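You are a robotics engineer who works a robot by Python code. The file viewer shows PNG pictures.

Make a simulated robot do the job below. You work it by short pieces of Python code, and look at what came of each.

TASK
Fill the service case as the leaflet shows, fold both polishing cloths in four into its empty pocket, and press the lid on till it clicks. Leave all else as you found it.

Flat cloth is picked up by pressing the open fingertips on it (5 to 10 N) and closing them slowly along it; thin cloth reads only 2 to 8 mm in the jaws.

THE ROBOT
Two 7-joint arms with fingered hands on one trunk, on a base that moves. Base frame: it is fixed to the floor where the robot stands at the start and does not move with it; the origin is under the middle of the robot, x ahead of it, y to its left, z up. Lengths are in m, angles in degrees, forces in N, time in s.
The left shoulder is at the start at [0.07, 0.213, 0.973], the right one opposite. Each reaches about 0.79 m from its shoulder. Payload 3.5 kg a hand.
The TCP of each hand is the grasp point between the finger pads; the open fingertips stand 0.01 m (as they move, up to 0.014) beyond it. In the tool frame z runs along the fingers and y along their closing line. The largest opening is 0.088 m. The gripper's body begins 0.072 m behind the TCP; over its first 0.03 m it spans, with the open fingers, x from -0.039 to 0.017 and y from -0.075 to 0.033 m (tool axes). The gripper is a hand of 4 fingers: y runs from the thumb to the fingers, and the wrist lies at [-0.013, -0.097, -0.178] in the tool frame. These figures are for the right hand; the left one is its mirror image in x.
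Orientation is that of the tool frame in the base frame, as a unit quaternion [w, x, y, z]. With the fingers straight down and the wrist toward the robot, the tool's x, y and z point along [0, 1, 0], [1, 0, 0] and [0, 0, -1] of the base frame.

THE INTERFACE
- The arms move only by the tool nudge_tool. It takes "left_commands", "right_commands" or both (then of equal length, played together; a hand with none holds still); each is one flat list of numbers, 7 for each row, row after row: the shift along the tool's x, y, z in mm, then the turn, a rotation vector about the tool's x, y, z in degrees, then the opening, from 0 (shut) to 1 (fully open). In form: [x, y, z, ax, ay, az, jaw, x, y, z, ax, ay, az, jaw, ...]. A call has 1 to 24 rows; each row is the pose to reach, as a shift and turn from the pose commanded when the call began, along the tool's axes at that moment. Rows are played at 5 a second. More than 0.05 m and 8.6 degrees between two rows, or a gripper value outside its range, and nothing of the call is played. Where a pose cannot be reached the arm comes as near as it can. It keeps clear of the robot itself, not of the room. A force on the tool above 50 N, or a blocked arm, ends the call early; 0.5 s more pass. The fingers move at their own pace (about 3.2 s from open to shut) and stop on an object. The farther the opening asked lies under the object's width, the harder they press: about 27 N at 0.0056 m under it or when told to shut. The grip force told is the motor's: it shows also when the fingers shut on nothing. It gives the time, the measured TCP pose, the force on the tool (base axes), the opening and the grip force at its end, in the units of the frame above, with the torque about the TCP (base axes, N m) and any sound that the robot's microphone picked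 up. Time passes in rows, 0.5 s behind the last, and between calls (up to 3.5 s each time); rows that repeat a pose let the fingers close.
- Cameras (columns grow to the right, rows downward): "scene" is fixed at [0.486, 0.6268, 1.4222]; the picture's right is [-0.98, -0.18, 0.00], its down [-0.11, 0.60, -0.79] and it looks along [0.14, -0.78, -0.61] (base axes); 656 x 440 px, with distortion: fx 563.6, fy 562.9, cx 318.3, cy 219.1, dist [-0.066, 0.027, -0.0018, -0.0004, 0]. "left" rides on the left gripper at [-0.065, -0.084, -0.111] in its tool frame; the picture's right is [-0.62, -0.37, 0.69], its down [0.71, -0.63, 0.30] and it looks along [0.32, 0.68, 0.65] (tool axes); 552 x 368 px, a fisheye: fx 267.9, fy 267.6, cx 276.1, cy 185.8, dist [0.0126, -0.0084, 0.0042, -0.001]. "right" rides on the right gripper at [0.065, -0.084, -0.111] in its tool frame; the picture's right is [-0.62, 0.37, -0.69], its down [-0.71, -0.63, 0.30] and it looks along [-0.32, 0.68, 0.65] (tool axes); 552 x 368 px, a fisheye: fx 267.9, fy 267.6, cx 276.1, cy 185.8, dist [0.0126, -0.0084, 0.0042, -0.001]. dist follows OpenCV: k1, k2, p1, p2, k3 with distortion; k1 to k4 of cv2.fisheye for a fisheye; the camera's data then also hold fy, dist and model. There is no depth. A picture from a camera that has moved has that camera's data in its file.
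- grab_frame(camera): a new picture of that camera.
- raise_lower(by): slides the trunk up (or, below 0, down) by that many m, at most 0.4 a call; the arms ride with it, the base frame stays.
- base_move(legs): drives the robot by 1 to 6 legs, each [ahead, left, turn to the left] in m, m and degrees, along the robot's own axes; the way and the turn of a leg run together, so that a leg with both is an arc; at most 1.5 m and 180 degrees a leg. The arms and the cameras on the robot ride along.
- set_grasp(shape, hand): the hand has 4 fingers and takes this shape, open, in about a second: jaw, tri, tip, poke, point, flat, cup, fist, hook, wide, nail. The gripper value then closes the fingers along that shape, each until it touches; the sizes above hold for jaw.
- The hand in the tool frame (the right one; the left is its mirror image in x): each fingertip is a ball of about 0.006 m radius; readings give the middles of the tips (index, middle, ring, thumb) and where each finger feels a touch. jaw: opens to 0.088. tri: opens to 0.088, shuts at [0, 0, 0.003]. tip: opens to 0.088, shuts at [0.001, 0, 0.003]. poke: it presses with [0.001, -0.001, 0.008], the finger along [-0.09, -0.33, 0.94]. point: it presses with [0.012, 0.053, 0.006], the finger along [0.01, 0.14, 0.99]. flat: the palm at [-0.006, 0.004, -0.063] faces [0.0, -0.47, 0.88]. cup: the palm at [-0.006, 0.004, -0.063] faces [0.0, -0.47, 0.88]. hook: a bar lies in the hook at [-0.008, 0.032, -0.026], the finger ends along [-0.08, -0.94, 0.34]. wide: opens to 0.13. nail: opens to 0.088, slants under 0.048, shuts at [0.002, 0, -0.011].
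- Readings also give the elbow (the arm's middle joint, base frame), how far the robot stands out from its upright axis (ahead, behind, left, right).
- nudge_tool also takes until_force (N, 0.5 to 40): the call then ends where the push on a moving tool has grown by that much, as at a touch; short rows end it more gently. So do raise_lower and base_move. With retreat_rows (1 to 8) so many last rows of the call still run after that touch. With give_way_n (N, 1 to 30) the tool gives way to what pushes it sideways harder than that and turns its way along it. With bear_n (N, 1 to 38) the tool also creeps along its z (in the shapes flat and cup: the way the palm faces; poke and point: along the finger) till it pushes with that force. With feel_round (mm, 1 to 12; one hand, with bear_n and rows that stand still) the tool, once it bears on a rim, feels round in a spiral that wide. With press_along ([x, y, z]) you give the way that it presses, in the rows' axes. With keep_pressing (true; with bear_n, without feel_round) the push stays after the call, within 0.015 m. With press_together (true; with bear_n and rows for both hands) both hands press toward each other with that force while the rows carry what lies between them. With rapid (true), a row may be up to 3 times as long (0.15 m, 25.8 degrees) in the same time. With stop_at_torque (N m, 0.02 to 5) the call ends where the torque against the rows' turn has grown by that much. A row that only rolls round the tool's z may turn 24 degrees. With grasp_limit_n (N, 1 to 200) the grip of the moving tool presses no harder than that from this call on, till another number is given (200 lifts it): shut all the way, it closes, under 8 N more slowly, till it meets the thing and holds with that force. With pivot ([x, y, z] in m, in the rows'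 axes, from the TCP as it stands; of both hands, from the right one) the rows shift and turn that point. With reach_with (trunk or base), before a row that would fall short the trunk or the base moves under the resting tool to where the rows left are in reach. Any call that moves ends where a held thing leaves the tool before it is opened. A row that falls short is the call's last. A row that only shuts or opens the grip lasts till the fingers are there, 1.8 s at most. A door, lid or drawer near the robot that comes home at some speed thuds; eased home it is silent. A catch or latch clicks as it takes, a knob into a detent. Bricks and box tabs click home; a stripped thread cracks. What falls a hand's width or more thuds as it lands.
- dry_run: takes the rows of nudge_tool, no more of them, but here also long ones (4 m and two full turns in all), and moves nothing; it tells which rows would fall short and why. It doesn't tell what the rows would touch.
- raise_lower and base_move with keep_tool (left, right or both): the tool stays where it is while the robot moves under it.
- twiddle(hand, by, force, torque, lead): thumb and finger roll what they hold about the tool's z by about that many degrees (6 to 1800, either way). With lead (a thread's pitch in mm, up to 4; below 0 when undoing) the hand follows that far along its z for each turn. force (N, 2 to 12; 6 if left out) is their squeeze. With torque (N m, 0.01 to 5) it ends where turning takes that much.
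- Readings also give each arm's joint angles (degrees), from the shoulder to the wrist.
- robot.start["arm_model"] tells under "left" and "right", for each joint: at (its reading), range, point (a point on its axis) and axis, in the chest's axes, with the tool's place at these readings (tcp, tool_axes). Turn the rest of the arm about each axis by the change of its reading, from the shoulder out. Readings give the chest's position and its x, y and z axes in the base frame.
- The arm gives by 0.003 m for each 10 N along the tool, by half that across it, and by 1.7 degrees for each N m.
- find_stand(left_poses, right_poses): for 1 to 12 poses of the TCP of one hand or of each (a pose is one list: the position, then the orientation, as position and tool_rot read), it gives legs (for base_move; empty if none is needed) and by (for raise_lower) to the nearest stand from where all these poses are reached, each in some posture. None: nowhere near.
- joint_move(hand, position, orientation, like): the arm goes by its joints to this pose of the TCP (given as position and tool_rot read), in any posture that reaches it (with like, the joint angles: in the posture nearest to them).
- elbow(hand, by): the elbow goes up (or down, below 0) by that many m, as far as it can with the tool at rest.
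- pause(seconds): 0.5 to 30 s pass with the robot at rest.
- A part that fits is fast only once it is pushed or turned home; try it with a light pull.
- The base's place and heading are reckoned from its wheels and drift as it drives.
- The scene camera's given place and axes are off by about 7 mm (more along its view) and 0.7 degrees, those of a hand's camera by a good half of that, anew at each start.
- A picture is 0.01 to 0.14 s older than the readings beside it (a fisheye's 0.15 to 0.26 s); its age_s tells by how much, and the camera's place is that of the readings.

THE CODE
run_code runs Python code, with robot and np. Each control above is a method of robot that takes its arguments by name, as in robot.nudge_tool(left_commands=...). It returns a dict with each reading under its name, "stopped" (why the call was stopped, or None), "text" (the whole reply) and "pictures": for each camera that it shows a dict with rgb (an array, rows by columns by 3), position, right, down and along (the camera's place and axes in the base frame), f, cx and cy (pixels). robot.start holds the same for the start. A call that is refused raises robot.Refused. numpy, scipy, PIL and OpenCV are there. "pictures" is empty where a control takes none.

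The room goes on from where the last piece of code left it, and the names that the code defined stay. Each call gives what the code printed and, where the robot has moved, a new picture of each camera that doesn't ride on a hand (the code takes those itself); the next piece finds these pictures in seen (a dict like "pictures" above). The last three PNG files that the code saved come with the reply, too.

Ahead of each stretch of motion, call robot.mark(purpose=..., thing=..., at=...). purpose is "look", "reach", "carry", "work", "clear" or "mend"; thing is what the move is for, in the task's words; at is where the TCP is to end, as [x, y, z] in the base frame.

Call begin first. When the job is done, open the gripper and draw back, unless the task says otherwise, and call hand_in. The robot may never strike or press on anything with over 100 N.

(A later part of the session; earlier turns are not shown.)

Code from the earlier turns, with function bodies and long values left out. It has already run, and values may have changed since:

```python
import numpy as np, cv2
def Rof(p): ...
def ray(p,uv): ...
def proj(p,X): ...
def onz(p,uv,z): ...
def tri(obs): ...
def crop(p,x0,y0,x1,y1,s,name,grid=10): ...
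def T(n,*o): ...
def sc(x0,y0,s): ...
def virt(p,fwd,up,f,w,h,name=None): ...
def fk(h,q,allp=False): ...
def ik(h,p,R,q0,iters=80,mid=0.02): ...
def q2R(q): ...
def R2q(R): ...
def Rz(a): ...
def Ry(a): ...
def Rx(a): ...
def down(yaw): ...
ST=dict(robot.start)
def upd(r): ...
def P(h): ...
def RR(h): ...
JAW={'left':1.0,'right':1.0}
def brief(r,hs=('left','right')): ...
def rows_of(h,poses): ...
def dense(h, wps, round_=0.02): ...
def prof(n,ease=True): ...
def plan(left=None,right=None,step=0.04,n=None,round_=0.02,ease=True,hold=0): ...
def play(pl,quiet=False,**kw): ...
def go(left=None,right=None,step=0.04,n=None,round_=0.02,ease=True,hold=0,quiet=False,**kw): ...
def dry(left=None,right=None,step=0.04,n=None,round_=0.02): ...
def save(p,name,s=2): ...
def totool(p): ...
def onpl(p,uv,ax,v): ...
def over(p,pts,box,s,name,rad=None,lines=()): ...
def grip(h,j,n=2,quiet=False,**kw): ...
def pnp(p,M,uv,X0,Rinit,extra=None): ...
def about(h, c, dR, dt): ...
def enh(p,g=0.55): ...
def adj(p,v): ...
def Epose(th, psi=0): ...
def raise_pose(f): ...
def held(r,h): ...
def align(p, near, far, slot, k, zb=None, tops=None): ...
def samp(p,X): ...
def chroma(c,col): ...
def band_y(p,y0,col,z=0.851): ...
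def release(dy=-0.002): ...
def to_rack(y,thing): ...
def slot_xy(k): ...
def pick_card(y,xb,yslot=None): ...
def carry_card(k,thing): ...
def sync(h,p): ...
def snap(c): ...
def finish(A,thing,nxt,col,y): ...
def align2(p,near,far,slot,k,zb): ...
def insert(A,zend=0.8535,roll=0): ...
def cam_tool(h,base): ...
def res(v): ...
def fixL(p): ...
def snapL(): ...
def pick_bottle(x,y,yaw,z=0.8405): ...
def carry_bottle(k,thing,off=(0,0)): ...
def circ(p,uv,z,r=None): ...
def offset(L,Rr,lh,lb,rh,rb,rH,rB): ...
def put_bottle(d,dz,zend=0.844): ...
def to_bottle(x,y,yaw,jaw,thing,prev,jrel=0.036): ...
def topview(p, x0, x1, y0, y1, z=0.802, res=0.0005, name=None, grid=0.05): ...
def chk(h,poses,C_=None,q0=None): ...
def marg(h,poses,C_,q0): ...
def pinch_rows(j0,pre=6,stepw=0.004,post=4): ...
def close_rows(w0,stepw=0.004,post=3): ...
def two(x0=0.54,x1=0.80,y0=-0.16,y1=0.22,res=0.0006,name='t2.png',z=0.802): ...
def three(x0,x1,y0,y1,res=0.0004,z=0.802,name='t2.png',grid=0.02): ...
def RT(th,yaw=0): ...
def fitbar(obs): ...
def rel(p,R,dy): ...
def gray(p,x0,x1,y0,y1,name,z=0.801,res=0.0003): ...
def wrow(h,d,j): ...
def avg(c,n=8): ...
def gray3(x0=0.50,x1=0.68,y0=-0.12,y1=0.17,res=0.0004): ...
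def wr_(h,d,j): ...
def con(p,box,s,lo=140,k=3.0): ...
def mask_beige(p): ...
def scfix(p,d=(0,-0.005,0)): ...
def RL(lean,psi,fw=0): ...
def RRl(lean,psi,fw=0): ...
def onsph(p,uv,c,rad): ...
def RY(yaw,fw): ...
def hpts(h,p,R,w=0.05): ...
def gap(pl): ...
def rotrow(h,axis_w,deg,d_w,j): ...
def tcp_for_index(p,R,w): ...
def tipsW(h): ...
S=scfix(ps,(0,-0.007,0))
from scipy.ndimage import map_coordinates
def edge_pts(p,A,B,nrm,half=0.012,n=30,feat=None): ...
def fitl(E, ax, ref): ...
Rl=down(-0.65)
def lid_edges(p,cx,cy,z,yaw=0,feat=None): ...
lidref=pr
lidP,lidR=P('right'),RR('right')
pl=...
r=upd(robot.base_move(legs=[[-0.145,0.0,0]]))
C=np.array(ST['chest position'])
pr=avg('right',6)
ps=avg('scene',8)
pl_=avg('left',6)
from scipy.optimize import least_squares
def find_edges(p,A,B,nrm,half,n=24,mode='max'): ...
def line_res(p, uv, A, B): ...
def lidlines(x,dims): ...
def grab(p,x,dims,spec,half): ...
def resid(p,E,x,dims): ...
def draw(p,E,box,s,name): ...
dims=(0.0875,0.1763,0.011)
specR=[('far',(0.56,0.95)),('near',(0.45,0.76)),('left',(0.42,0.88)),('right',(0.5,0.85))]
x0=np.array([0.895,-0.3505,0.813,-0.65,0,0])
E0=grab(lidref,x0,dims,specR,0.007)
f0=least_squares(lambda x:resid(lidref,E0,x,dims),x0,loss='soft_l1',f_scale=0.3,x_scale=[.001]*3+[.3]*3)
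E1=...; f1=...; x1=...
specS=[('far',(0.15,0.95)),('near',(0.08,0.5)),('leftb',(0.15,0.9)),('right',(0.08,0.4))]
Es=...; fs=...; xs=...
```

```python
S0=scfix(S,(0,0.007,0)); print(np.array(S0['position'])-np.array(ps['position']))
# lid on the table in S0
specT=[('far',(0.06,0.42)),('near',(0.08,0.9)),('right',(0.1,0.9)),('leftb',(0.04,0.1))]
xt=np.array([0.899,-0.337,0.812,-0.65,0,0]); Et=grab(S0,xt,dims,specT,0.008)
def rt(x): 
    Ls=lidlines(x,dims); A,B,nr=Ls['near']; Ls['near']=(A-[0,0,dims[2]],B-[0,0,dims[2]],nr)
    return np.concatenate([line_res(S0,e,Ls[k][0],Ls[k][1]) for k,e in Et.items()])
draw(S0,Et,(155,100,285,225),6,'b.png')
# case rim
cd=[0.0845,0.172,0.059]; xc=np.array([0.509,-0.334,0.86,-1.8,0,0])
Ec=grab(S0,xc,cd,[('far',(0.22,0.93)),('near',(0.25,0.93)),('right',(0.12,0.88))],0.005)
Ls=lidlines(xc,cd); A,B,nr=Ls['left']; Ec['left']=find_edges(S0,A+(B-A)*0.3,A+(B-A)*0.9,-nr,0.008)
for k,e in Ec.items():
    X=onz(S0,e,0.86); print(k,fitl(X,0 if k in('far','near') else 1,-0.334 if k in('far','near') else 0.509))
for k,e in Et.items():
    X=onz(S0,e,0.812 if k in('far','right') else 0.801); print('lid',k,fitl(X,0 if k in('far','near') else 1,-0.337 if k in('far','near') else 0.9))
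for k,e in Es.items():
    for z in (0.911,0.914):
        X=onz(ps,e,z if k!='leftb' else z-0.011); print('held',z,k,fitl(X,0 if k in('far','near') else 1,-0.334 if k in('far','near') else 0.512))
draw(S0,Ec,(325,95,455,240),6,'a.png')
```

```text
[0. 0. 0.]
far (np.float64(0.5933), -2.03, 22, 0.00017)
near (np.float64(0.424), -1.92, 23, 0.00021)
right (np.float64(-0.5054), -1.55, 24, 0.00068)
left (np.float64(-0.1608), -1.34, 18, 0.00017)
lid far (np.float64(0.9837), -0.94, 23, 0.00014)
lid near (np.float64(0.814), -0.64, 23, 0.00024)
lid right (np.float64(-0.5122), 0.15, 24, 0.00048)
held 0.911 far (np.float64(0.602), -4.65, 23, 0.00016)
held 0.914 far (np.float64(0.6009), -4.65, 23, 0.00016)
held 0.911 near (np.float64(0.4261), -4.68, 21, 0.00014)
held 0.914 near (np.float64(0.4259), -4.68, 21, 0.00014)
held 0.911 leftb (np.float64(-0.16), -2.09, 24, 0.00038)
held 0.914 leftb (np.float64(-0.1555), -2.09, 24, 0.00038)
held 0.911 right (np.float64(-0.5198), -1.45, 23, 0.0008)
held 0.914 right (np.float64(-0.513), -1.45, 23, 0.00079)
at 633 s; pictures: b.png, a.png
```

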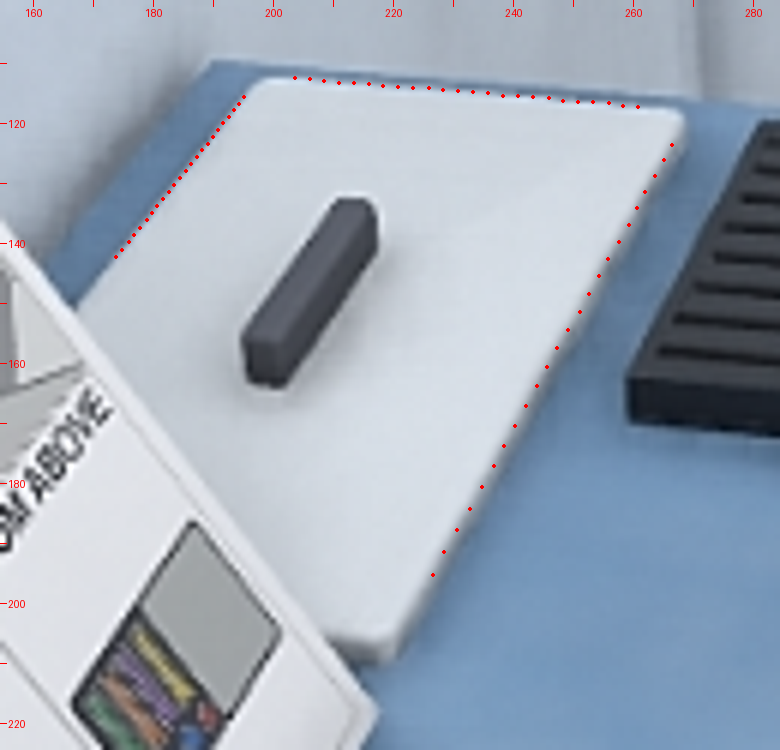

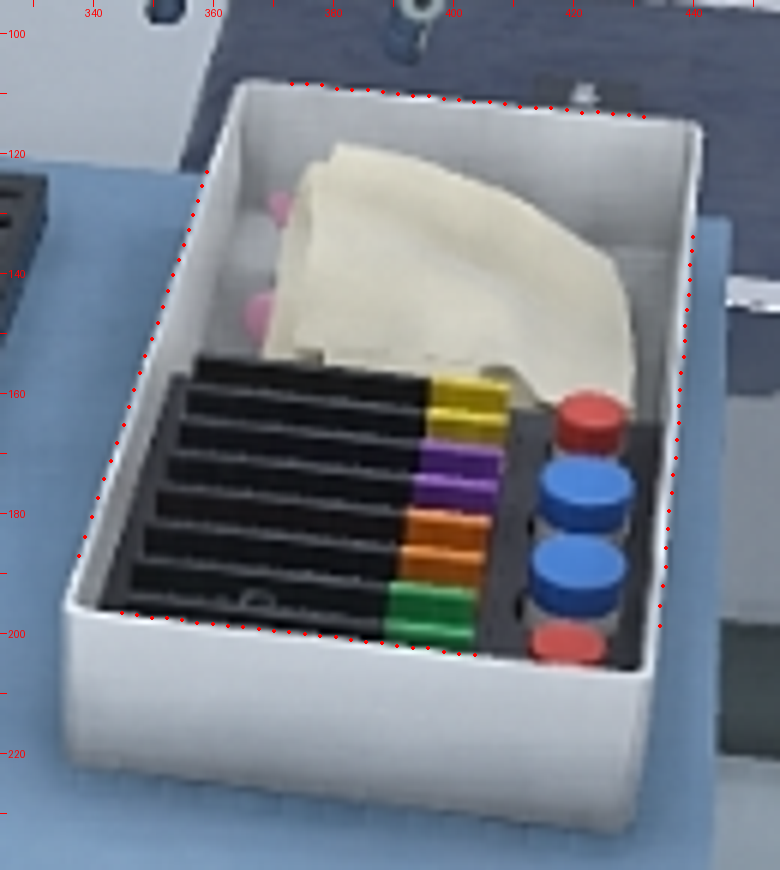

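```python
def lidscene(p,ztop,x_init):
    E=grab(p,x_init,dims,[('far',(0.12,0.95)),('near',(0.08,0.92)),('right',(0.08,0.4)),('leftb',(0.15,0.9))],0.005); o={}
    for k,e in E.items():
        X=onz(p,e,ztop if k!='leftb' else ztop-0.011); o[k]=fitl(X,0 if k in('far','near') else 1,-0.334 if k in('far','near') else 0.509); print(k,o[k])
    return E,o
Rn=Rz(2.7)@Ry(-1.3)@RR('right'); pn=P('right')+np.array([-0.005,0.007,0]); pn[2]=0.893
robot.mark(purpose='carry',thing='lid',at=[float(pn[0]),float(pn[1]),0.877])
print(marg('right',[(pn,Rn),(pn-[0,0,0.02],Rn)],C,ST['right_joint angles']))
r=go(right=[(pn,Rn,0.0)],step=0.009,hold=2)
pr=snap('right'); ps=snap('scene'); pr=avg('right',6); ps=avg('scene',10)
zt_=P('right')[2]-0.014
Es,o=lidscene(ps,zt_,np.array([0.509,-0.333,zt_,-2,0,0])); draw(ps,Es,(320,85,460,240),6,'a.png'); save(pr,'b.png')
```

```text
(np.float64(15.4), (0, 3), 26)
t 634.8 stopped: None
right [ 0.511  -0.3368  0.8933] ypr [ 1.1 -1.2  0.4] F [0.1, -0.2, -1.3] T [0.02, 0.06, 0.01] w 0.0063 g 27.1 q [141.8, 18.3, 3.3, 129.0, 6.8, 25.6, -15.2]
   left_mean force : [0.04, 0.36, 0.27]
   right_mean force : [0.2, -0.23, -1.43]
   right_touch : [[0.0057, 0.0065, 0.0041], [-0.0099, 0.0056, 0.0028], [-0.0226, 0.0057, -0.0005], [-0.0001, -0.0097, 0.0028]]
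   right joints allow a turn about the tool's z of : [230.0, -200.0]
right frame diff 9.747650178533922
scene frame diff 1.1498787416851441
far (np.float64(0.5978), -1.92, 24, 0.00032)
near (np.float64(0.422), -1.82, 22, 0.00016)
right (np.float64(-0.511), -0.32, 11, 0.00018)
leftb (np.float64(-0.1546), -0.85, 20, 0.0002)
at 635 s; pictures: scene, a.png, b.png
```

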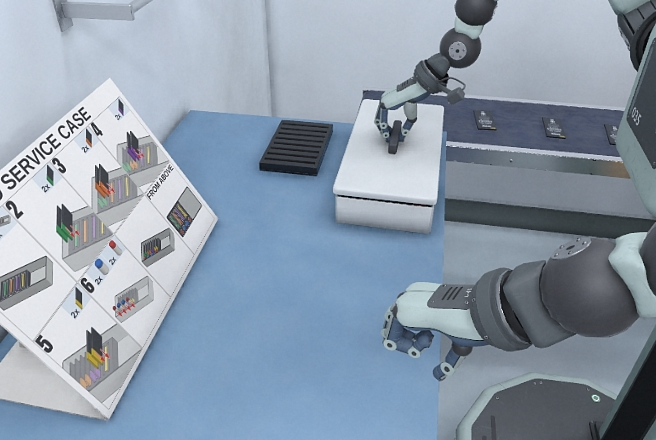

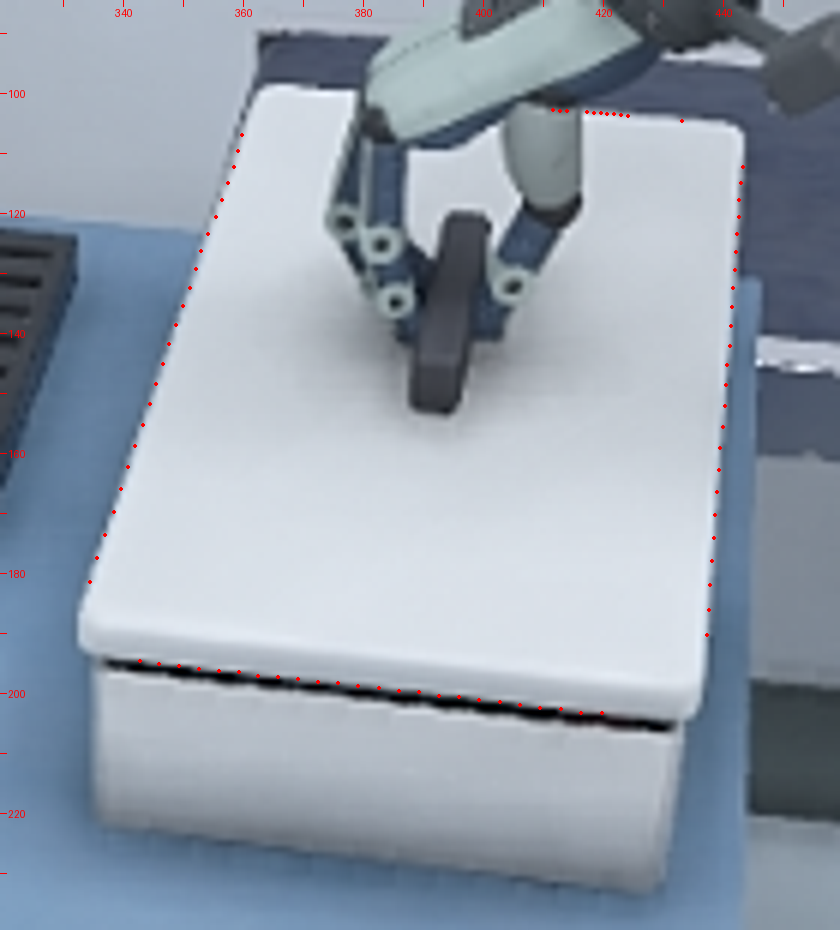

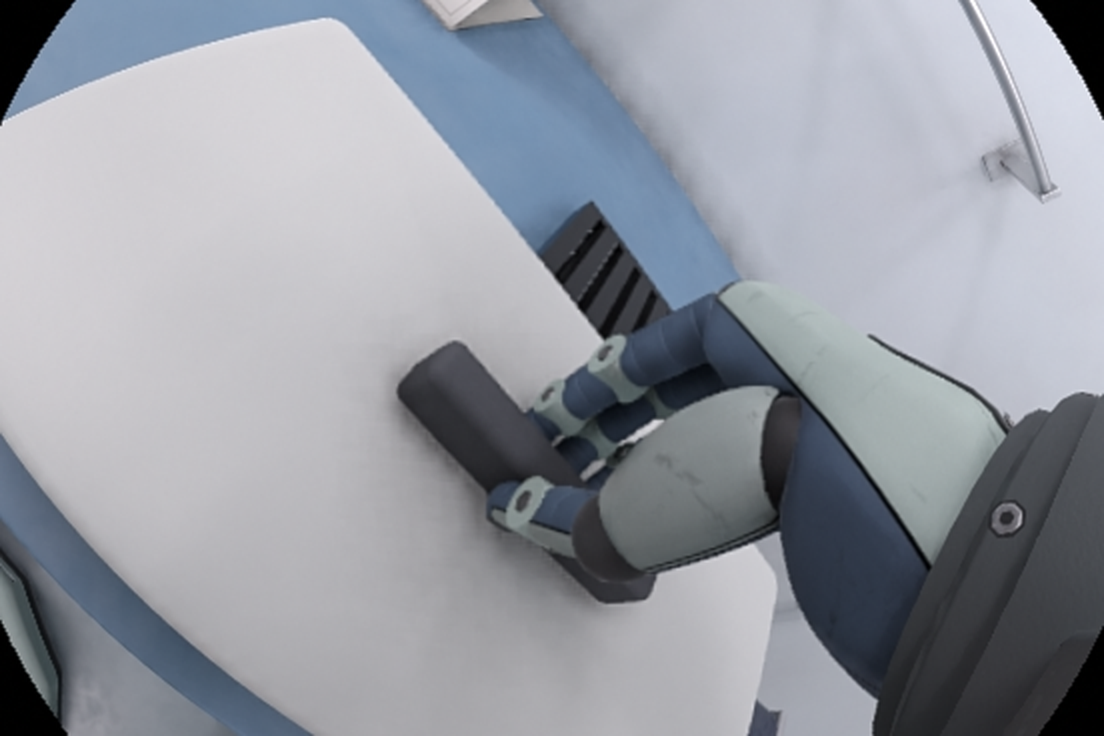

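```python
import inspect
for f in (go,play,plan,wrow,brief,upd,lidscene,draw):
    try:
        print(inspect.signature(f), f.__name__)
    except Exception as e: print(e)
print(P('right'),RR('right'),JAW)
ps=snap('scene'); pr=snap('right'); pl=snap('left')
save(ps['rgb'],'s.png') if False else None
from PIL import Image
Image.fromarray(ps['rgb']).resize((1312,880),Image.LANCZOS).save('s.png')
Image.fromarray(pr['rgb']).resize((1104,736),Image.LANCZOS).save('r.png')
Image.fromarray(pl['rgb']).resize((1104,736),Image.LANCZOS).save('l.png')
```

```text
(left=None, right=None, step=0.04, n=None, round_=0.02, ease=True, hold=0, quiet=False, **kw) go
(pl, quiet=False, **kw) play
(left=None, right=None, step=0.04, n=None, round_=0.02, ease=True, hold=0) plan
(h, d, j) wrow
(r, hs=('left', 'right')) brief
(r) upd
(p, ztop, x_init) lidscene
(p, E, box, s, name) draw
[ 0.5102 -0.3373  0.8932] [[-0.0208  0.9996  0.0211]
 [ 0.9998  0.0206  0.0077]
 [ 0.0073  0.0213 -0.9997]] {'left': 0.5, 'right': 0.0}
at 635 s; pictures: s.png, r.png, l.png
```

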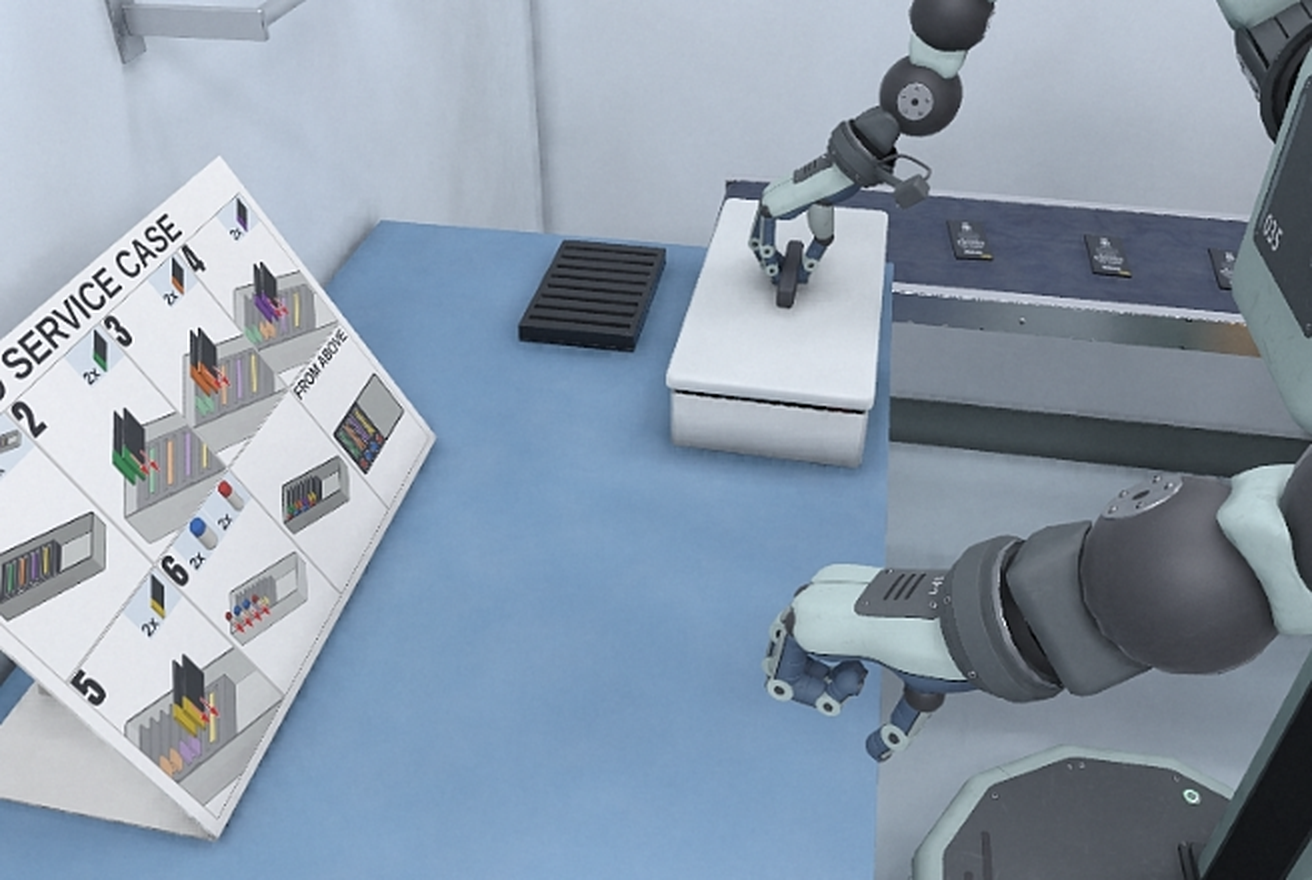

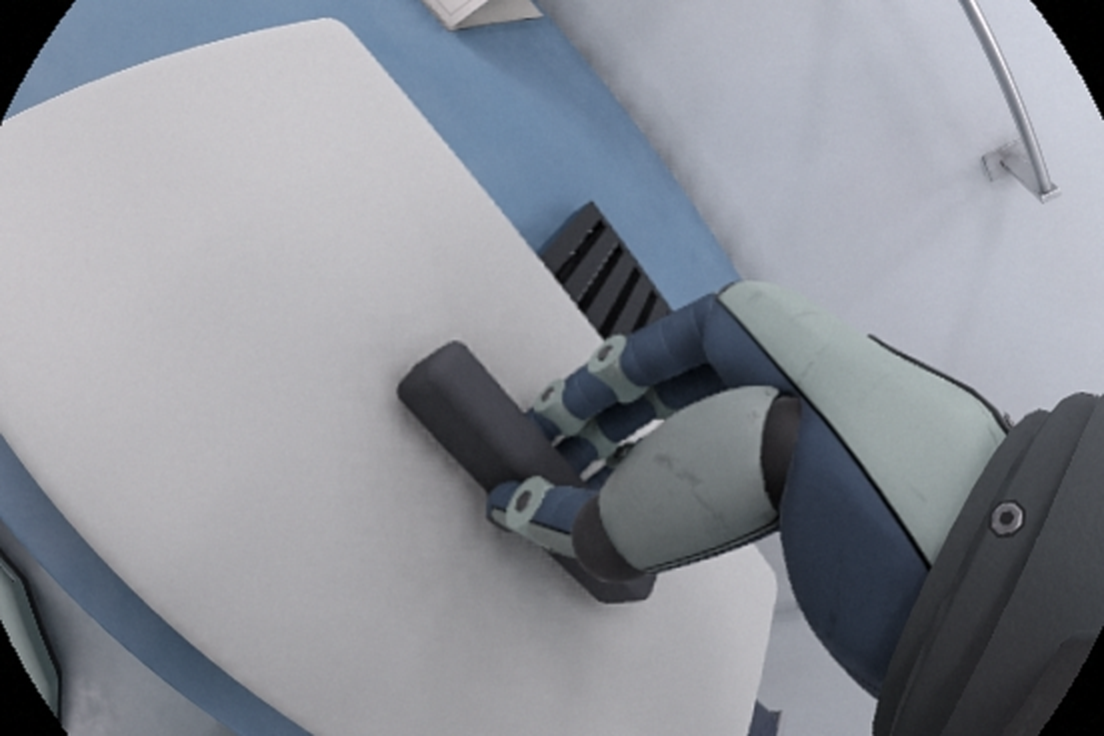

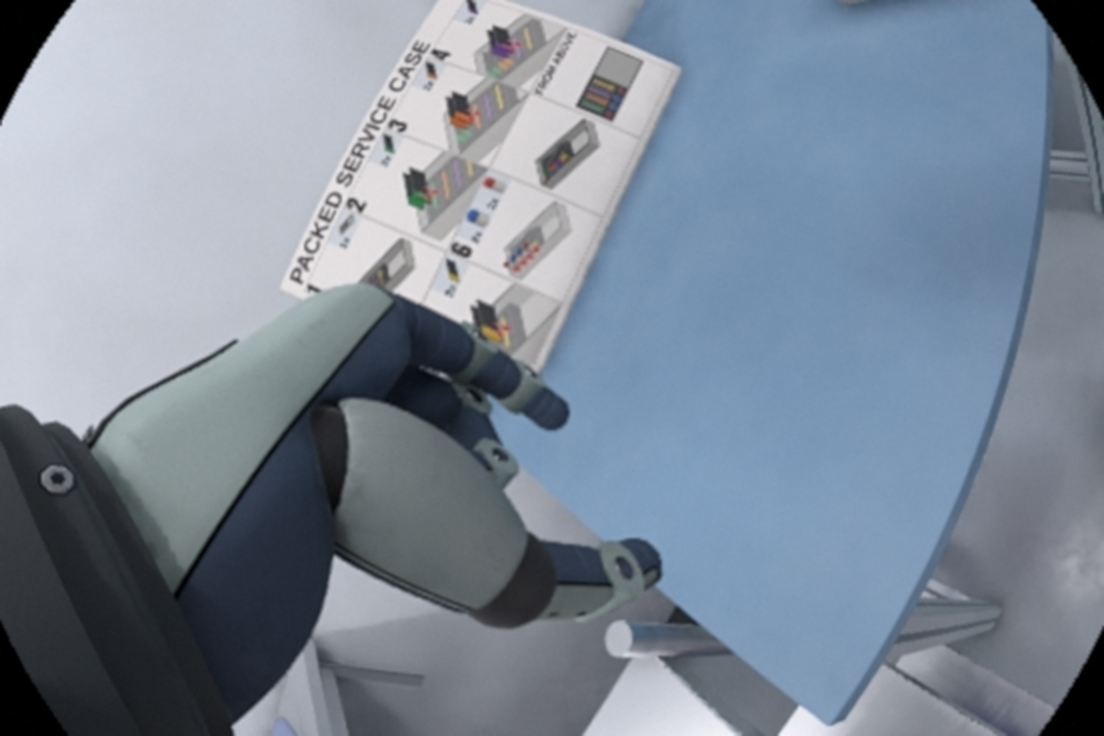

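```python
ps=avg('scene',6)
crop(ps,320,165,460,245,9,'c.png')
print({k:(v if not hasattr(v,'keys') else list(v.keys())) for k,v in ST.items()} if hasattr(ST,'items') else ST)
E,o=lidscene(ps,0.879,np.array([0.509,-0.333,0.879,-2,0,0]))
print(wrow('right',[0,0,-0.01],0))
```

```text
scene frame diff 1.1510185698447895
{'stopped': None, 'text': "time: 634.8\nleft_position: [0.4586, 0.2527, 0.9798]\nleft_tool_rot: [0.048, 0.842, 0.533, 0.074]\nleft_ft_force: [0.0, 0.3, 0.3]\nleft_mean force: [0.04, 0.36, 0.27]\nleft_torque: [-0.03, 0.02, -0.03]\nleft_width: 0.044\nleft_gripper_force: 0.1\nleft_shape: tip\nleft_fingertips: [[0.0003, 0.0278, 0.0026], [0.0069, -0.0025, -0.0391], [0.0206, -0.0059, -0.0476], [0.0005, -0.0293, 0.002]]\nleft_joint angles: [149.7, 103.1, 54.8, 128.0, 69.8, 1.6, -87.2]\nleft_elbow: [0.1098, 0.4021, 1.0931]\nright_position: [0.511, -0.3368, 0.8933]\nright_tool_rot: [0.005, 0.7, 0.714, 0.01]\nright_ft_force: [0.1, -0.2, -1.3]\nright_mean force: [0.2, -0.23, -1.43]\nright_torque: [0.02, 0.06, 0.01]\nright_width: 0.0063\nright_gripper_force: 27.1\nright_shape: jaw\nright_fingertips: [[0.0046, 0.0098, 0.0031], [-0.0091, 0.0094, 0.003], [-0.0232, 0.0084, 0.0001], [0.0004, -0.0128, 0.002]]\nright_touch: [[0.0057, 0.0065, 0.0041], [-0.0099, 0.0056, 0.0028], [-0.0226, 0.0057, -0.0005], [-0.0001, -0.0097, 0.0028]]\nright_joint angles: [141.8, 18.3, 3.3, 129.0, 6.8, 25.6, -15.2]\nright_elbow: [0.3081, -0.409, 1.3419]\nright joints allow a turn about the tool's z of: [230.0, -200.0]\ntrunk travel left (down, up): [-0.702, 0.138]\nrobot x, y, heading: [0.0438, -0.1025, -0.4]\nstands out: [0.51, 0.26, 0.57, 0.36]\nchest position: [0.0469, -0.1023, 1.1386]\nchest axes: [[1.0, -0.0075, -0.0024], [0.0075, 1.0, -0.0007], [0.0024, 0.0007, 1.0]]", 'time': 634.8, 'left_position':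 [np.float64(0.4587243982008834), np.float64(0.2531212798668255), np.float64(0.9794983540098302)], 'left_tool_rot': [0.047542780447267334, 0.8418910980437884, 0.5324349316061074, 0.0739736890222937], 'left_ft_force': [0.0, 0.3, 0.3], 'left_torque': [-0.03, 0.02, -0.03], 'left_width': 0.044, 'left_gripper_force': 0.1, 'left_shape': 'tip', 'left_fingertips': [[0.0003, 0.0278, 0.0026], [0.0069, -0.0025, -0.0391], [0.0206, -0.0059, -0.0476], [0.0005, -0.0293, 0.002]], 'left_joint angles': [149.7, 103.1, 54.8, 128.0, 69.8, 1.6, -87.2], 'left_elbow': [0.1098, 0.4021, 1.0931], 'right_position': [np.float64(0.5101775520229567), np.float64(-0.33727162780066455), np.float64(0.8932220674889675)], 'right_tool_rot': [0.0048388796649900395, 0.6997092838721716, 0.714339252194426, 0.01014574201272759], 'right_ft_force': [0.1, -0.2, -1.3], 'right_torque': [0.02, 0.06, 0.01], 'right_width': 0.0063, 'right_gripper_force': 27.1, 'right_shape': 'jaw', 'right_fingertips': [[0.0046, 0.0098, 0.0031], [-0.0091, 0.0094, 0.003], [-0.0232, 0.0084, 0.0001], [0.0004, -0.0128, 0.002]], 'right_joint angles': [141.8, 18.3, 3.3, 129.0, 6.8, 25.6, -15.2], 'right_elbow': [0.3081, -0.409, 1.3419], 'trunk travel left (down, up)': [-0.702, 0.138], 'robot x, y, heading': [0.0438, -0.1025, -0.4], 'stands out': [0.51, 0.26, 0.57, 0.36], 'chest position': [0.0469, -0.1023, 1.1386], 'chest axes': [[1.0, -0.0075, -0.0024], [0.0075, 1.0, -0.0007], [0.0024, 0.0007, 1.0]], 'pictures': ['scene', 'right', 'left'], 'arm_model': ['left', 'right'], "right joints allow a turn about the tool's z of": [230.0, -200.0], 'right_touch': [[0.0057, 0.0065, 0.0041], [-0.0099, 0.0056, 0.0028], [-0.0226, 0.0057, -0.0005], [-0.0001, -0.0097, 0.0028]], 'stopped in row 5 (right hand)': "the force on the tool changed by as much as was asked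; the commanded pose now lies on the row's line, as far along as the tool got", 'left_mean force': [0.04, 0.36, 0.27], 'right_mean force': [0.2, -0.23, -1.43], "left joints allow a turn about the tool's z of": [80.0, -260.0], 'stopped in row 9 (right hand)': "the force on the tool changed by as much as was asked; the commanded pose now lies on the row's line, as far along as the tool got", 'left_touch': [[-0.004, 0.0112, 0.0097], None, None, None], 'stopped in row 8 (left hand)': 'the held thing left the tool; the commanded pose is now the measured one', 'stopped in row 4 (left hand)': 'the held thing left the tool; the commanded pose is now the measured one', 'stopped in row 8 (right hand)': "the force on the tool changed by as much as was asked; the commanded pose now lies on the row's line, as far along as the tool got", 'stopped in row 3 (right hand)': 'the held thing left the tool; the commanded pose is now the measured one', 'stopped in row 6 (right hand)': "the force on the tool changed by as much as was asked; the commanded pose now lies on the row's line, as far along as the tool got"}
far (np.float64(0.5979), -1.93, 24, 0.00034)
near (np.float64(0.4219), -1.83, 19, 0.00013)
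right (np.float64(-0.5109), 0.29, 7, 0.00012)
leftb (np.float64(-0.1549), -0.85, 20, 0.0002)
[-0.07284936393459257, -0.21266621574926384, 9.997472983251978, 0, 0, 0, 0]
at 635 s; pictures: c.png
```

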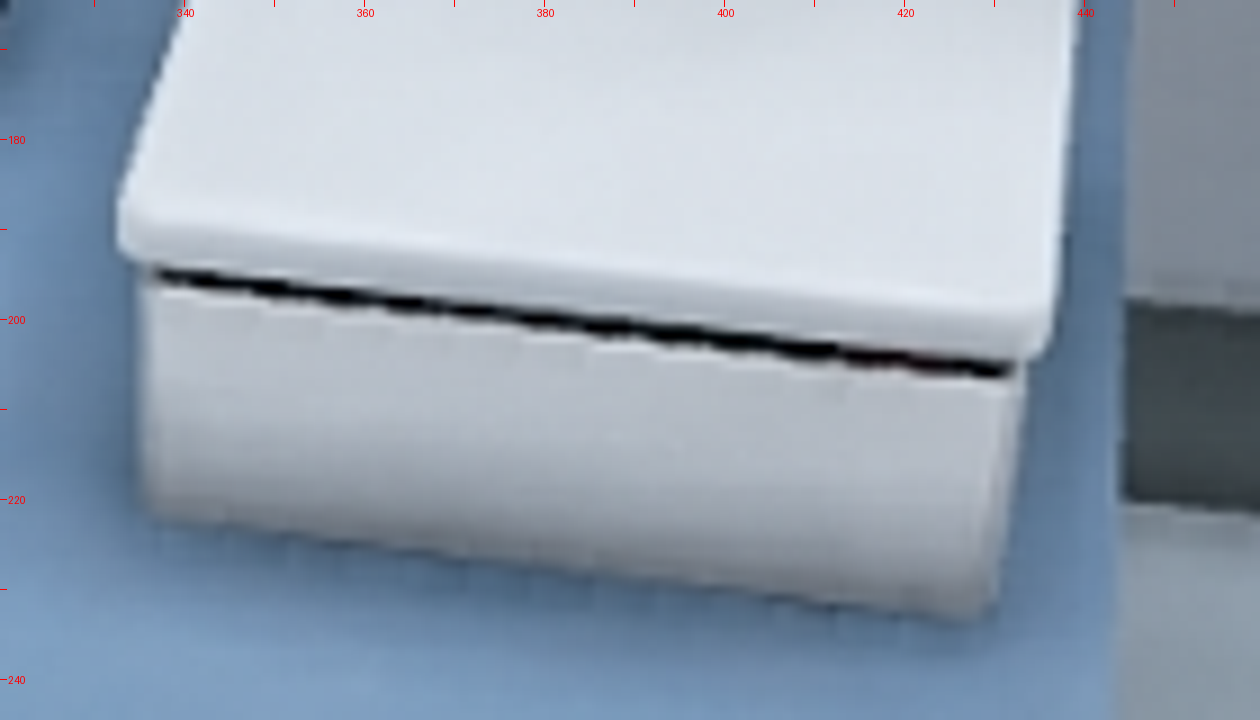

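```python
robot.mark(purpose="carry",thing="lid",at=[0.509,-0.336,0.877])
rows=[]
for d in ([-0.001,0.001,-0.004],[-0.001,0.001,-0.008],[-0.001,0.001,-0.011],[-0.001,0.001,-0.014],[-0.001,0.001,-0.017],[-0.001,0.001,-0.020]):
    rows+=wrow('right',d,0)
r=robot.nudge_tool(right_commands=rows,until_force=5)
upd(r); print(r['text'])
ps=avg('scene',4)
crop(ps,320,165,460,245,9,'c.png')
```

```text
time: 636.8
left_position: [0.4585, 0.2529, 0.9796]
left_tool_rot: [0.048, 0.842, 0.533, 0.074]
left_ft_force: [0.0, 0.2, 0.2]
left_torque: [-0.02, 0.01, -0.03]
left_width: 0.044
left_gripper_force: 0.1
left_shape: tip
left_fingertips: [[0.0003, 0.0278, 0.0026], [0.0069, -0.0025, -0.0391], [0.0206, -0.0059, -0.0476], [0.0005, -0.0293, 0.002]]
left_joint angles: [149.7, 103.0, 54.8, 127.9, 69.7, 1.7, -87.2]
left_elbow: [0.1098, 0.4021, 1.0931]
right_position: [0.5102, -0.3354, 0.877]
right_tool_rot: [0.005, 0.7, 0.714, 0.01]
right_ft_force: [-0.7, 0.0, 0.3]
right_torque: [0.04, 0.06, -0.01]
right_width: 0.0063
right_gripper_force: 26.9
right_shape: jaw
right_fingertips: [[0.0048, 0.0092, 0.0041], [-0.0091, 0.0094, 0.003], [-0.0232, 0.0084, 0.0001], [0.0004, -0.0128, 0.002]]
right_touch: [[0.0064, 0.0071, 0.005], [-0.0096, 0.0063, 0.0019], [-0.0236, 0.005, -0.0004], [0.0003, -0.0096, 0.0017]]
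right_joint angles: [138.3, 18.3, 3.6, 128.1, 6.1, 28.1, -15.5]
right_elbow: [0.3199, -0.4089, 1.3289]
right joints allow a turn about the tool's z of: [230.0, -200.0]
trunk travel left (down, up): [-0.702, 0.138]
robot x, y, heading: [0.0438, -0.1025, -0.4]
stands out: [0.51, 0.26, 0.57, 0.36]
chest position: [0.0465, -0.1021, 1.1386]
chest axes: [[1.0, -0.0075, -0.0021], [0.0075, 1.0, -0.001], [0.0021, 0.0009, 1.0]]
stopped in row 6 (right hand): the force on the tool changed by as much as was asked; the commanded pose now lies on the row's line, as far along as the tool got
scene frame diff 1.1513338414634147
at 637 s; pictures: scene, c.png
```

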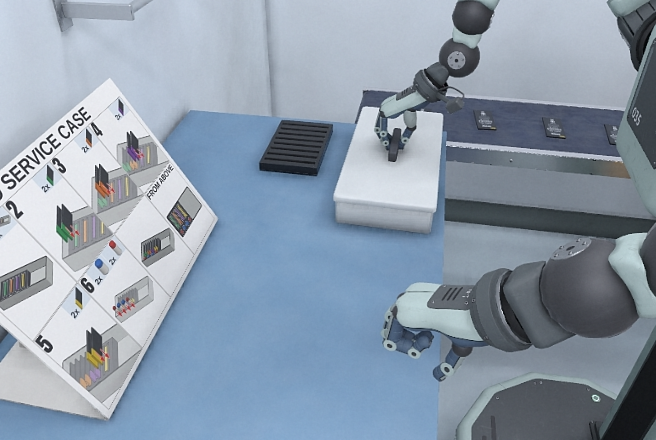

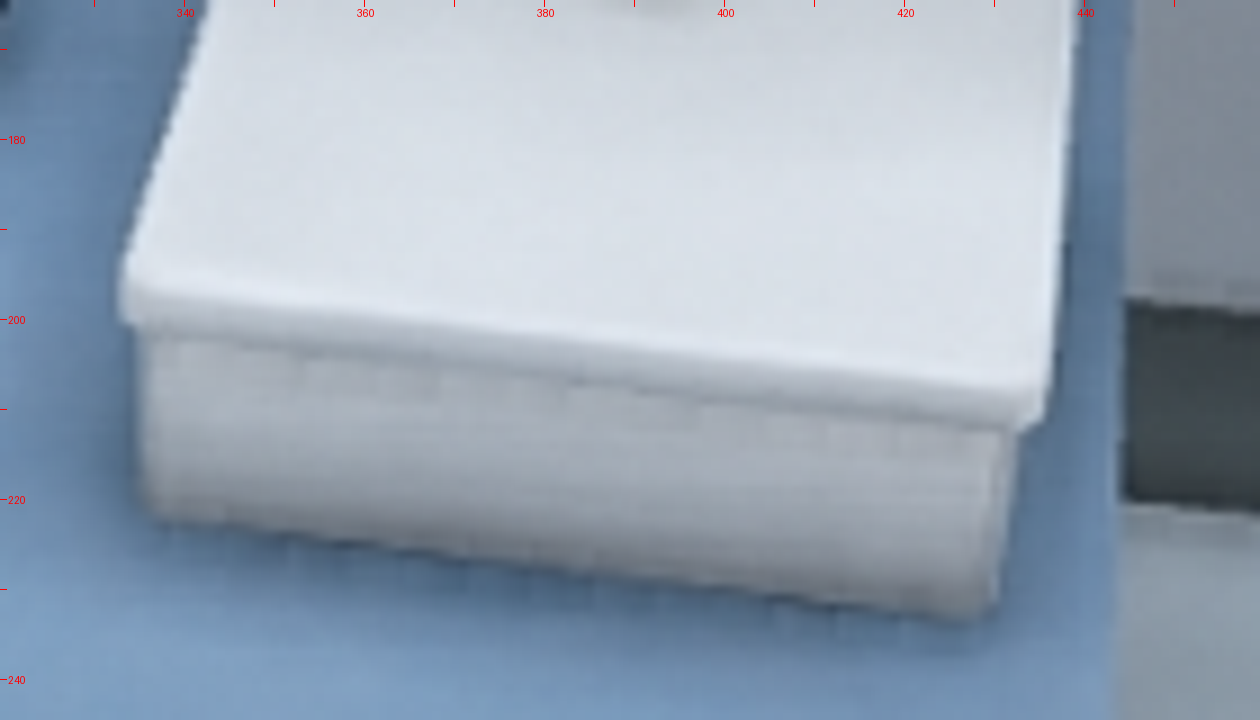

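```python
robot.mark(purpose="work",thing="lid",at=[0.510,-0.3354,0.874])
r=robot.nudge_tool(right_commands=[0,0,0,0,0,0,0]*10,bear_n=28)
upd(r); print(r['text'])
ps=avg('scene',4)
crop(ps,320,165,460,245,9,'c.png')
```

```text
time: 638.9
left_position: [0.4562, 0.2533, 0.9802]
left_tool_rot: [0.049, 0.842, 0.533, 0.075]
left_ft_force: [0.0, 0.3, 0.3]
left_mean force: [0.02, 0.19, 0.26]
left_torque: [-0.02, 0.03, -0.03]
left_width: 0.044
left_gripper_force: 0.0
left_shape: tip
left_fingertips: [[0.0003, 0.0278, 0.0026], [0.0069, -0.0025, -0.0391], [0.0206, -0.0059, -0.0476], [0.0005, -0.0293, 0.002]]
left_joint angles: [149.6, 102.8, 54.5, 127.8, 69.4, 1.8, -87.2]
left_elbow: [0.1111, 0.402, 1.094]
right_position: [0.5112, -0.3354, 0.8737]
right_tool_rot: [0.008, 0.7, 0.714, 0.014]
right_ft_force: [-4.8, -3.1, 25.6]
right_mean force: [-3.77, -2.39, 21.12]
right_torque: [0.01, 0.18, 0.02]
right_width: 0.0078
right_gripper_force: 26.7
right_shape: jaw
right_fingertips: [[0.0059, 0.0076, 0.0037], [-0.0087, 0.0079, 0.0015], [-0.0225, 0.0082, -0.0015], [0.0016, -0.0145, 0.0025]]
right_touch: [[0.0064, 0.0047, 0.0022], [-0.0093, 0.0052, 0.0023], [-0.0225, 0.0038, -0.0004], [0.0011, -0.0101, 0.0029]]
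right_joint angles: [136.9, 18.4, 3.6, 127.2, 5.6, 28.8, -15.9]
right_elbow: [0.325, -0.4101, 1.3242]
right joints allow a turn about the tool's z of: [230.0, -200.0]
trunk travel left (down, up): [-0.702, 0.138]
robot x, y, heading: [0.0438, -0.1025, -0.4]
stands out: [0.51, 0.26, 0.58, 0.36]
chest position: [0.0427, -0.1013, 1.139]
chest axes: [[1.0, -0.0076, 0.0015], [0.0076, 1.0, -0.0017], [-0.0015, 0.0018, 1.0]]
heard: snap
scene frame diff 1.147691472653363
at 639 s; pictures: scene, c.png
```

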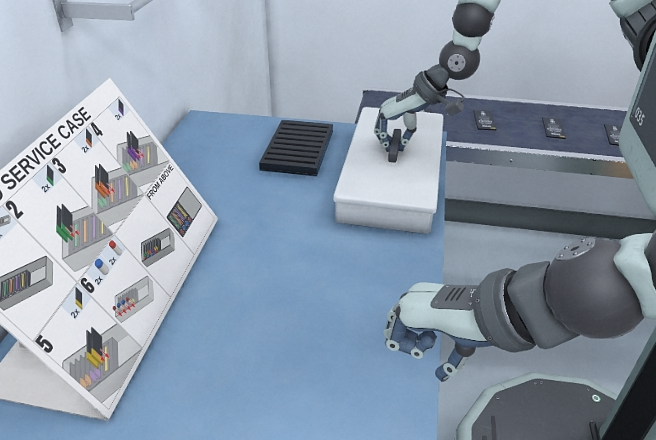

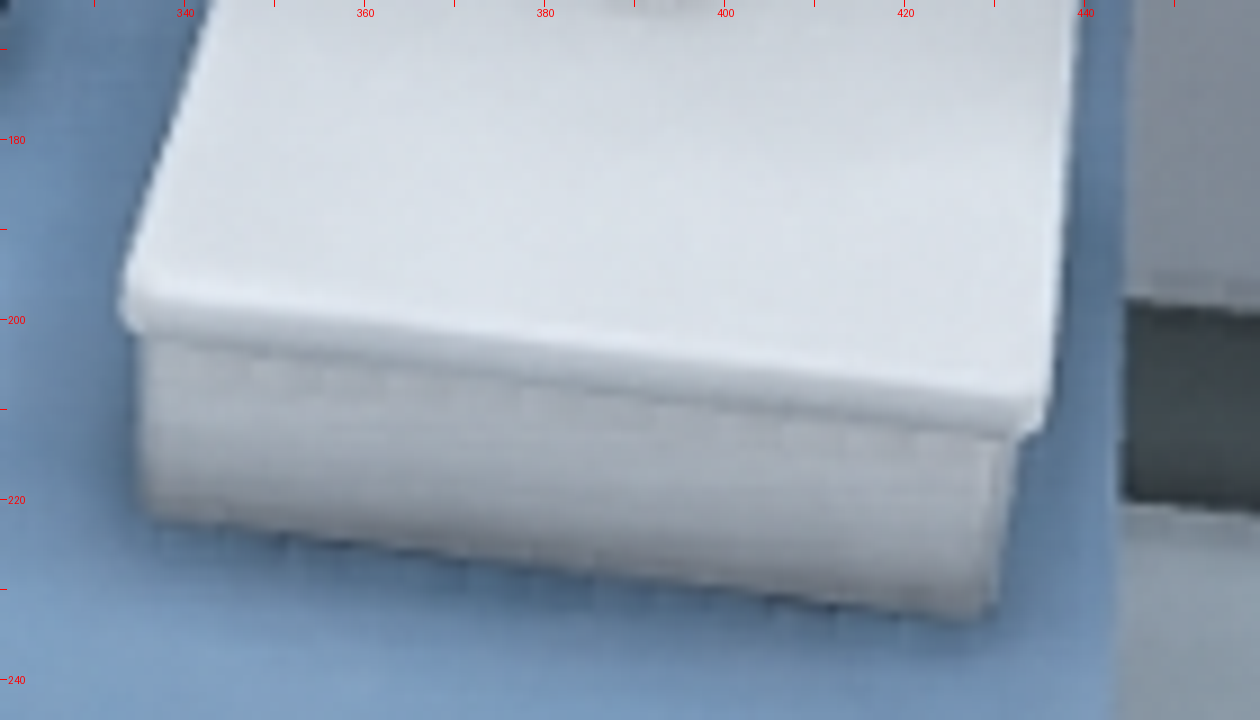

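```python
r=robot.pause(seconds=0.5)
upd(r); print({k:r[k] for k in r if k.startswith('right_') and k not in('right_fingertips','right_touch')})
E,o=lidscene(ps,0.863,np.array([0.509,-0.333,0.863,-2,0,0]))
```

```text
{'right_position': [0.5112, -0.3354, 0.8738], 'right_tool_rot': [0.008, 0.7, 0.714, 0.014], 'right_ft_force': [-4.8, -3.0, 25.5], 'right_mean force': [-4.82, -3.07, 25.6], 'right_torque': [0.0, 0.18, 0.02], 'right_width': 0.0078, 'right_gripper_force': 26.5, 'right_shape': 'jaw', 'right_joint angles': [136.9, 18.4, 3.6, 127.2, 5.6, 28.8, -15.9], 'right_elbow': [0.325, -0.4101, 1.3242]}
far (np.float64(0.5966), -1.74, 24, 0.00013)
near (np.float64(0.4207), -1.76, 23, 0.00017)
right (np.float64(-0.5078), -1.66, 16, 0.00092)
leftb (np.float64(-0.1591), -0.99, 8, 0.00021)
at 639 s; pictures: scene
```

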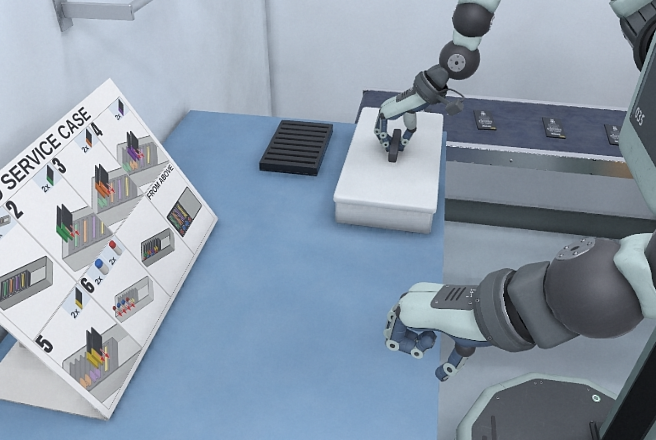

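```python
robot.mark(purpose="work",thing="lid",at=[0.510,-0.3354,0.877])
rows=[]
for dz in (0.003,0.006,0.008,0.008,0.008):
    rows+=wrow('right',[0,0,dz],0)
r=robot.nudge_tool(right_commands=rows)
upd(r); print({k:r[k] for k in r if k.startswith('right_') and k not in('right_fingertips','right_touch')}, r['stopped'], [l for l in r['text'].split('\n') if 'heard' in l])
```

```text
{'right_position': [0.5111, -0.3355, 0.8746], 'right_tool_rot': [0.005, 0.7, 0.714, 0.011], 'right_ft_force': [-2.2, -2.4, 9.0], 'right_mean force': [-2.56, -2.15, 9.28], 'right_torque': [0.04, 0.1, 0.02], 'right_width': 0.0074, 'right_gripper_force': 27.6, 'right_shape': 'jaw', 'right_joint angles': [137.6, 18.2, 3.7, 127.6, 5.9, 28.3, -15.6], 'right_elbow': [0.323, -0.409, 1.3268]} None []
at 641 s; pictures: scene
```

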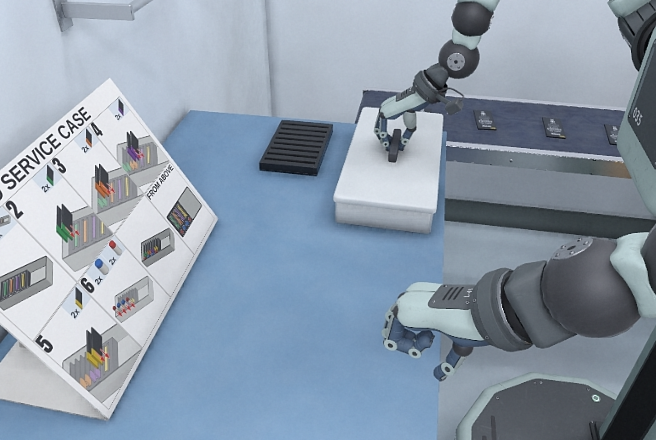

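```python
rows=[]
for dz in (0.003,0.0055,0.007,0.007,0.007,0.007):
    rows+=wrow('right',[0,0,dz],0)
r=robot.nudge_tool(right_commands=rows)
upd(r); print({k:r[k] for k in r if k.startswith('right_') and k not in('right_fingertips','right_touch')}, r['stopped'], [l for l in r['text'].split('\n') if 'heard' in l])
ps2=avg('scene',4)
crop(ps2,320,165,460,245,9,'c.png')
E,o=lidscene(ps2,0.863,np.array([0.509,-0.333,0.863,-2,0,0]))
```

```text
{'right_position': [0.511, -0.3355, 0.8759], 'right_tool_rot': [0.004, 0.7, 0.715, 0.01], 'right_ft_force': [-0.5, -1.1, -6.0], 'right_mean force': [-0.46, -0.99, -5.76], 'right_torque': [0.05, 0.06, 0.02], 'right_width': 0.0074, 'right_gripper_force': 27.2, 'right_shape': 'jaw', 'right_joint angles': [138.2, 18.2, 3.6, 128.1, 6.0, 28.1, -15.5], 'right_elbow': [0.321, -0.4091, 1.3288]} None []
scene frame diff 1.1529159737620103
far (np.float64(0.5966), -1.75, 24, 0.0001)
near (np.float64(0.4208), -1.76, 22, 0.00015)
right (np.float64(-0.5087), -2.5, 20, 0.00056)
leftb (np.float64(-0.159), -0.96, 9, 0.00021)
at 642 s; pictures: scene, c.png
```

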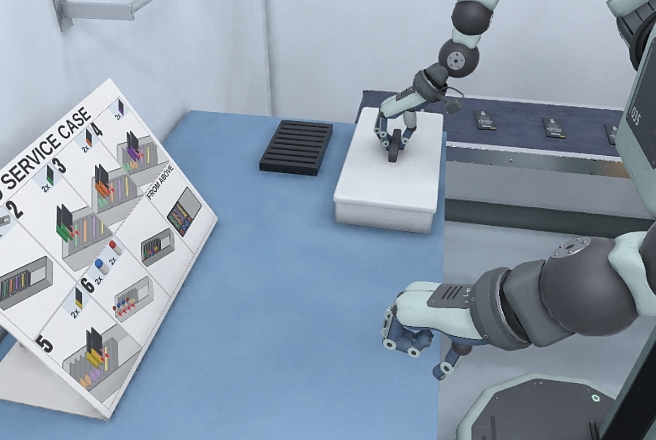

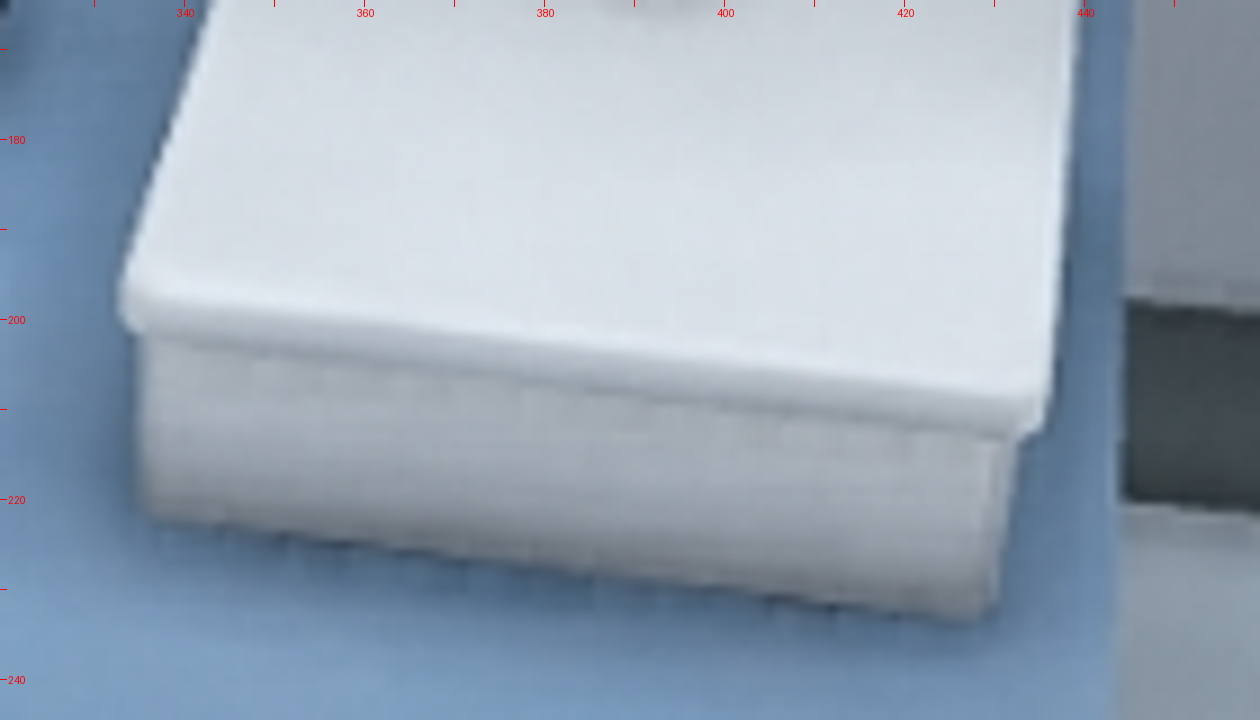

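```python
rows=[]
seq=[([0,0,-0.003],0.0),([0,0,-0.003],0.35),([0,0,0.008],0.5),([0,0,0.03],0.6),([0,-0.005,0.06],0.7),([0,-0.02,0.09],0.8),([0,-0.045,0.11],0.9),([0,-0.07,0.12],1.0),([0,-0.08,0.122],1.0)]
for d,j in seq: rows+=wrow('right',d,j)
print(robot.dry_run(right_commands=rows)['text'])
```

```text
every row is in reach
right fingertips at the last pose, as now bent (base frame): [[0.519, -0.409, 0.996], [0.519, -0.424, 0.998], [0.519, -0.438, 1.0], [0.496, -0.415, 0.997]]
at 642 s; pictures: scene
```

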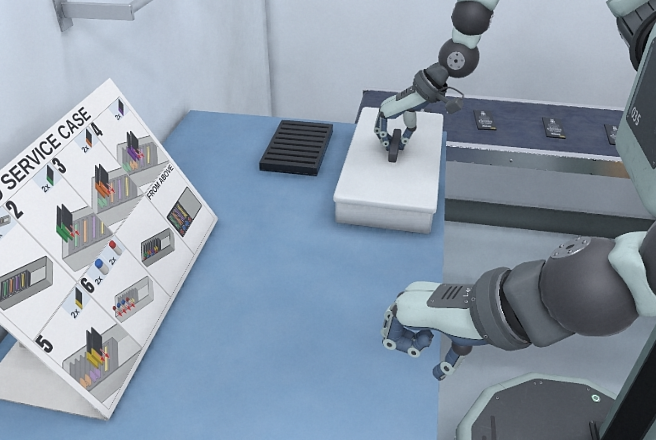

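```python
ps3=avg('scene',4)
import cv2
def cr(p,b,s): 
    x0,y0,x1,y1=b
    return cv2.resize(np.asarray(p['rgb'])[y0:y1,x0:x1].astype(np.uint8),None,fx=s,fy=s,interpolation=cv2.INTER_CUBIC)
b=(325,90,460,240)
im=np.hstack([cr(ps,b,4),cr(ps2,b,4),cr(ps3,b,4)])
Image.fromarray(im).save('cmp.png')
for p in (ps,ps2,ps3):
    a=np.asarray(p['rgb']).astype(float).mean(2)
    out=[]
    for x in (368,372,425,430,436):
        col=a[98:125,x]; g=np.diff(col); i=np.argmax(g); w=np.clip(g[max(i-2,0):i+3],0,None); out.append(round(98+0.5+(np.arange(max(i-2,0),max(i-2,0)+len(w))*w).sum()/w.sum(),2))
    print(out)
```

```text
scene frame diff 1.1527485218034
[np.float64(106.64), np.float64(107.11), np.float64(111.51), np.float64(112.5), np.float64(112.84)]
[np.float64(106.62), np.float64(107.11), np.float64(111.51), np.float64(112.5), np.float64(112.83)]
[np.float64(106.63), np.float64(107.11), np.float64(111.52), np.float64(112.5), np.float64(112.83)]
at 642 s; pictures: cmp.png
```

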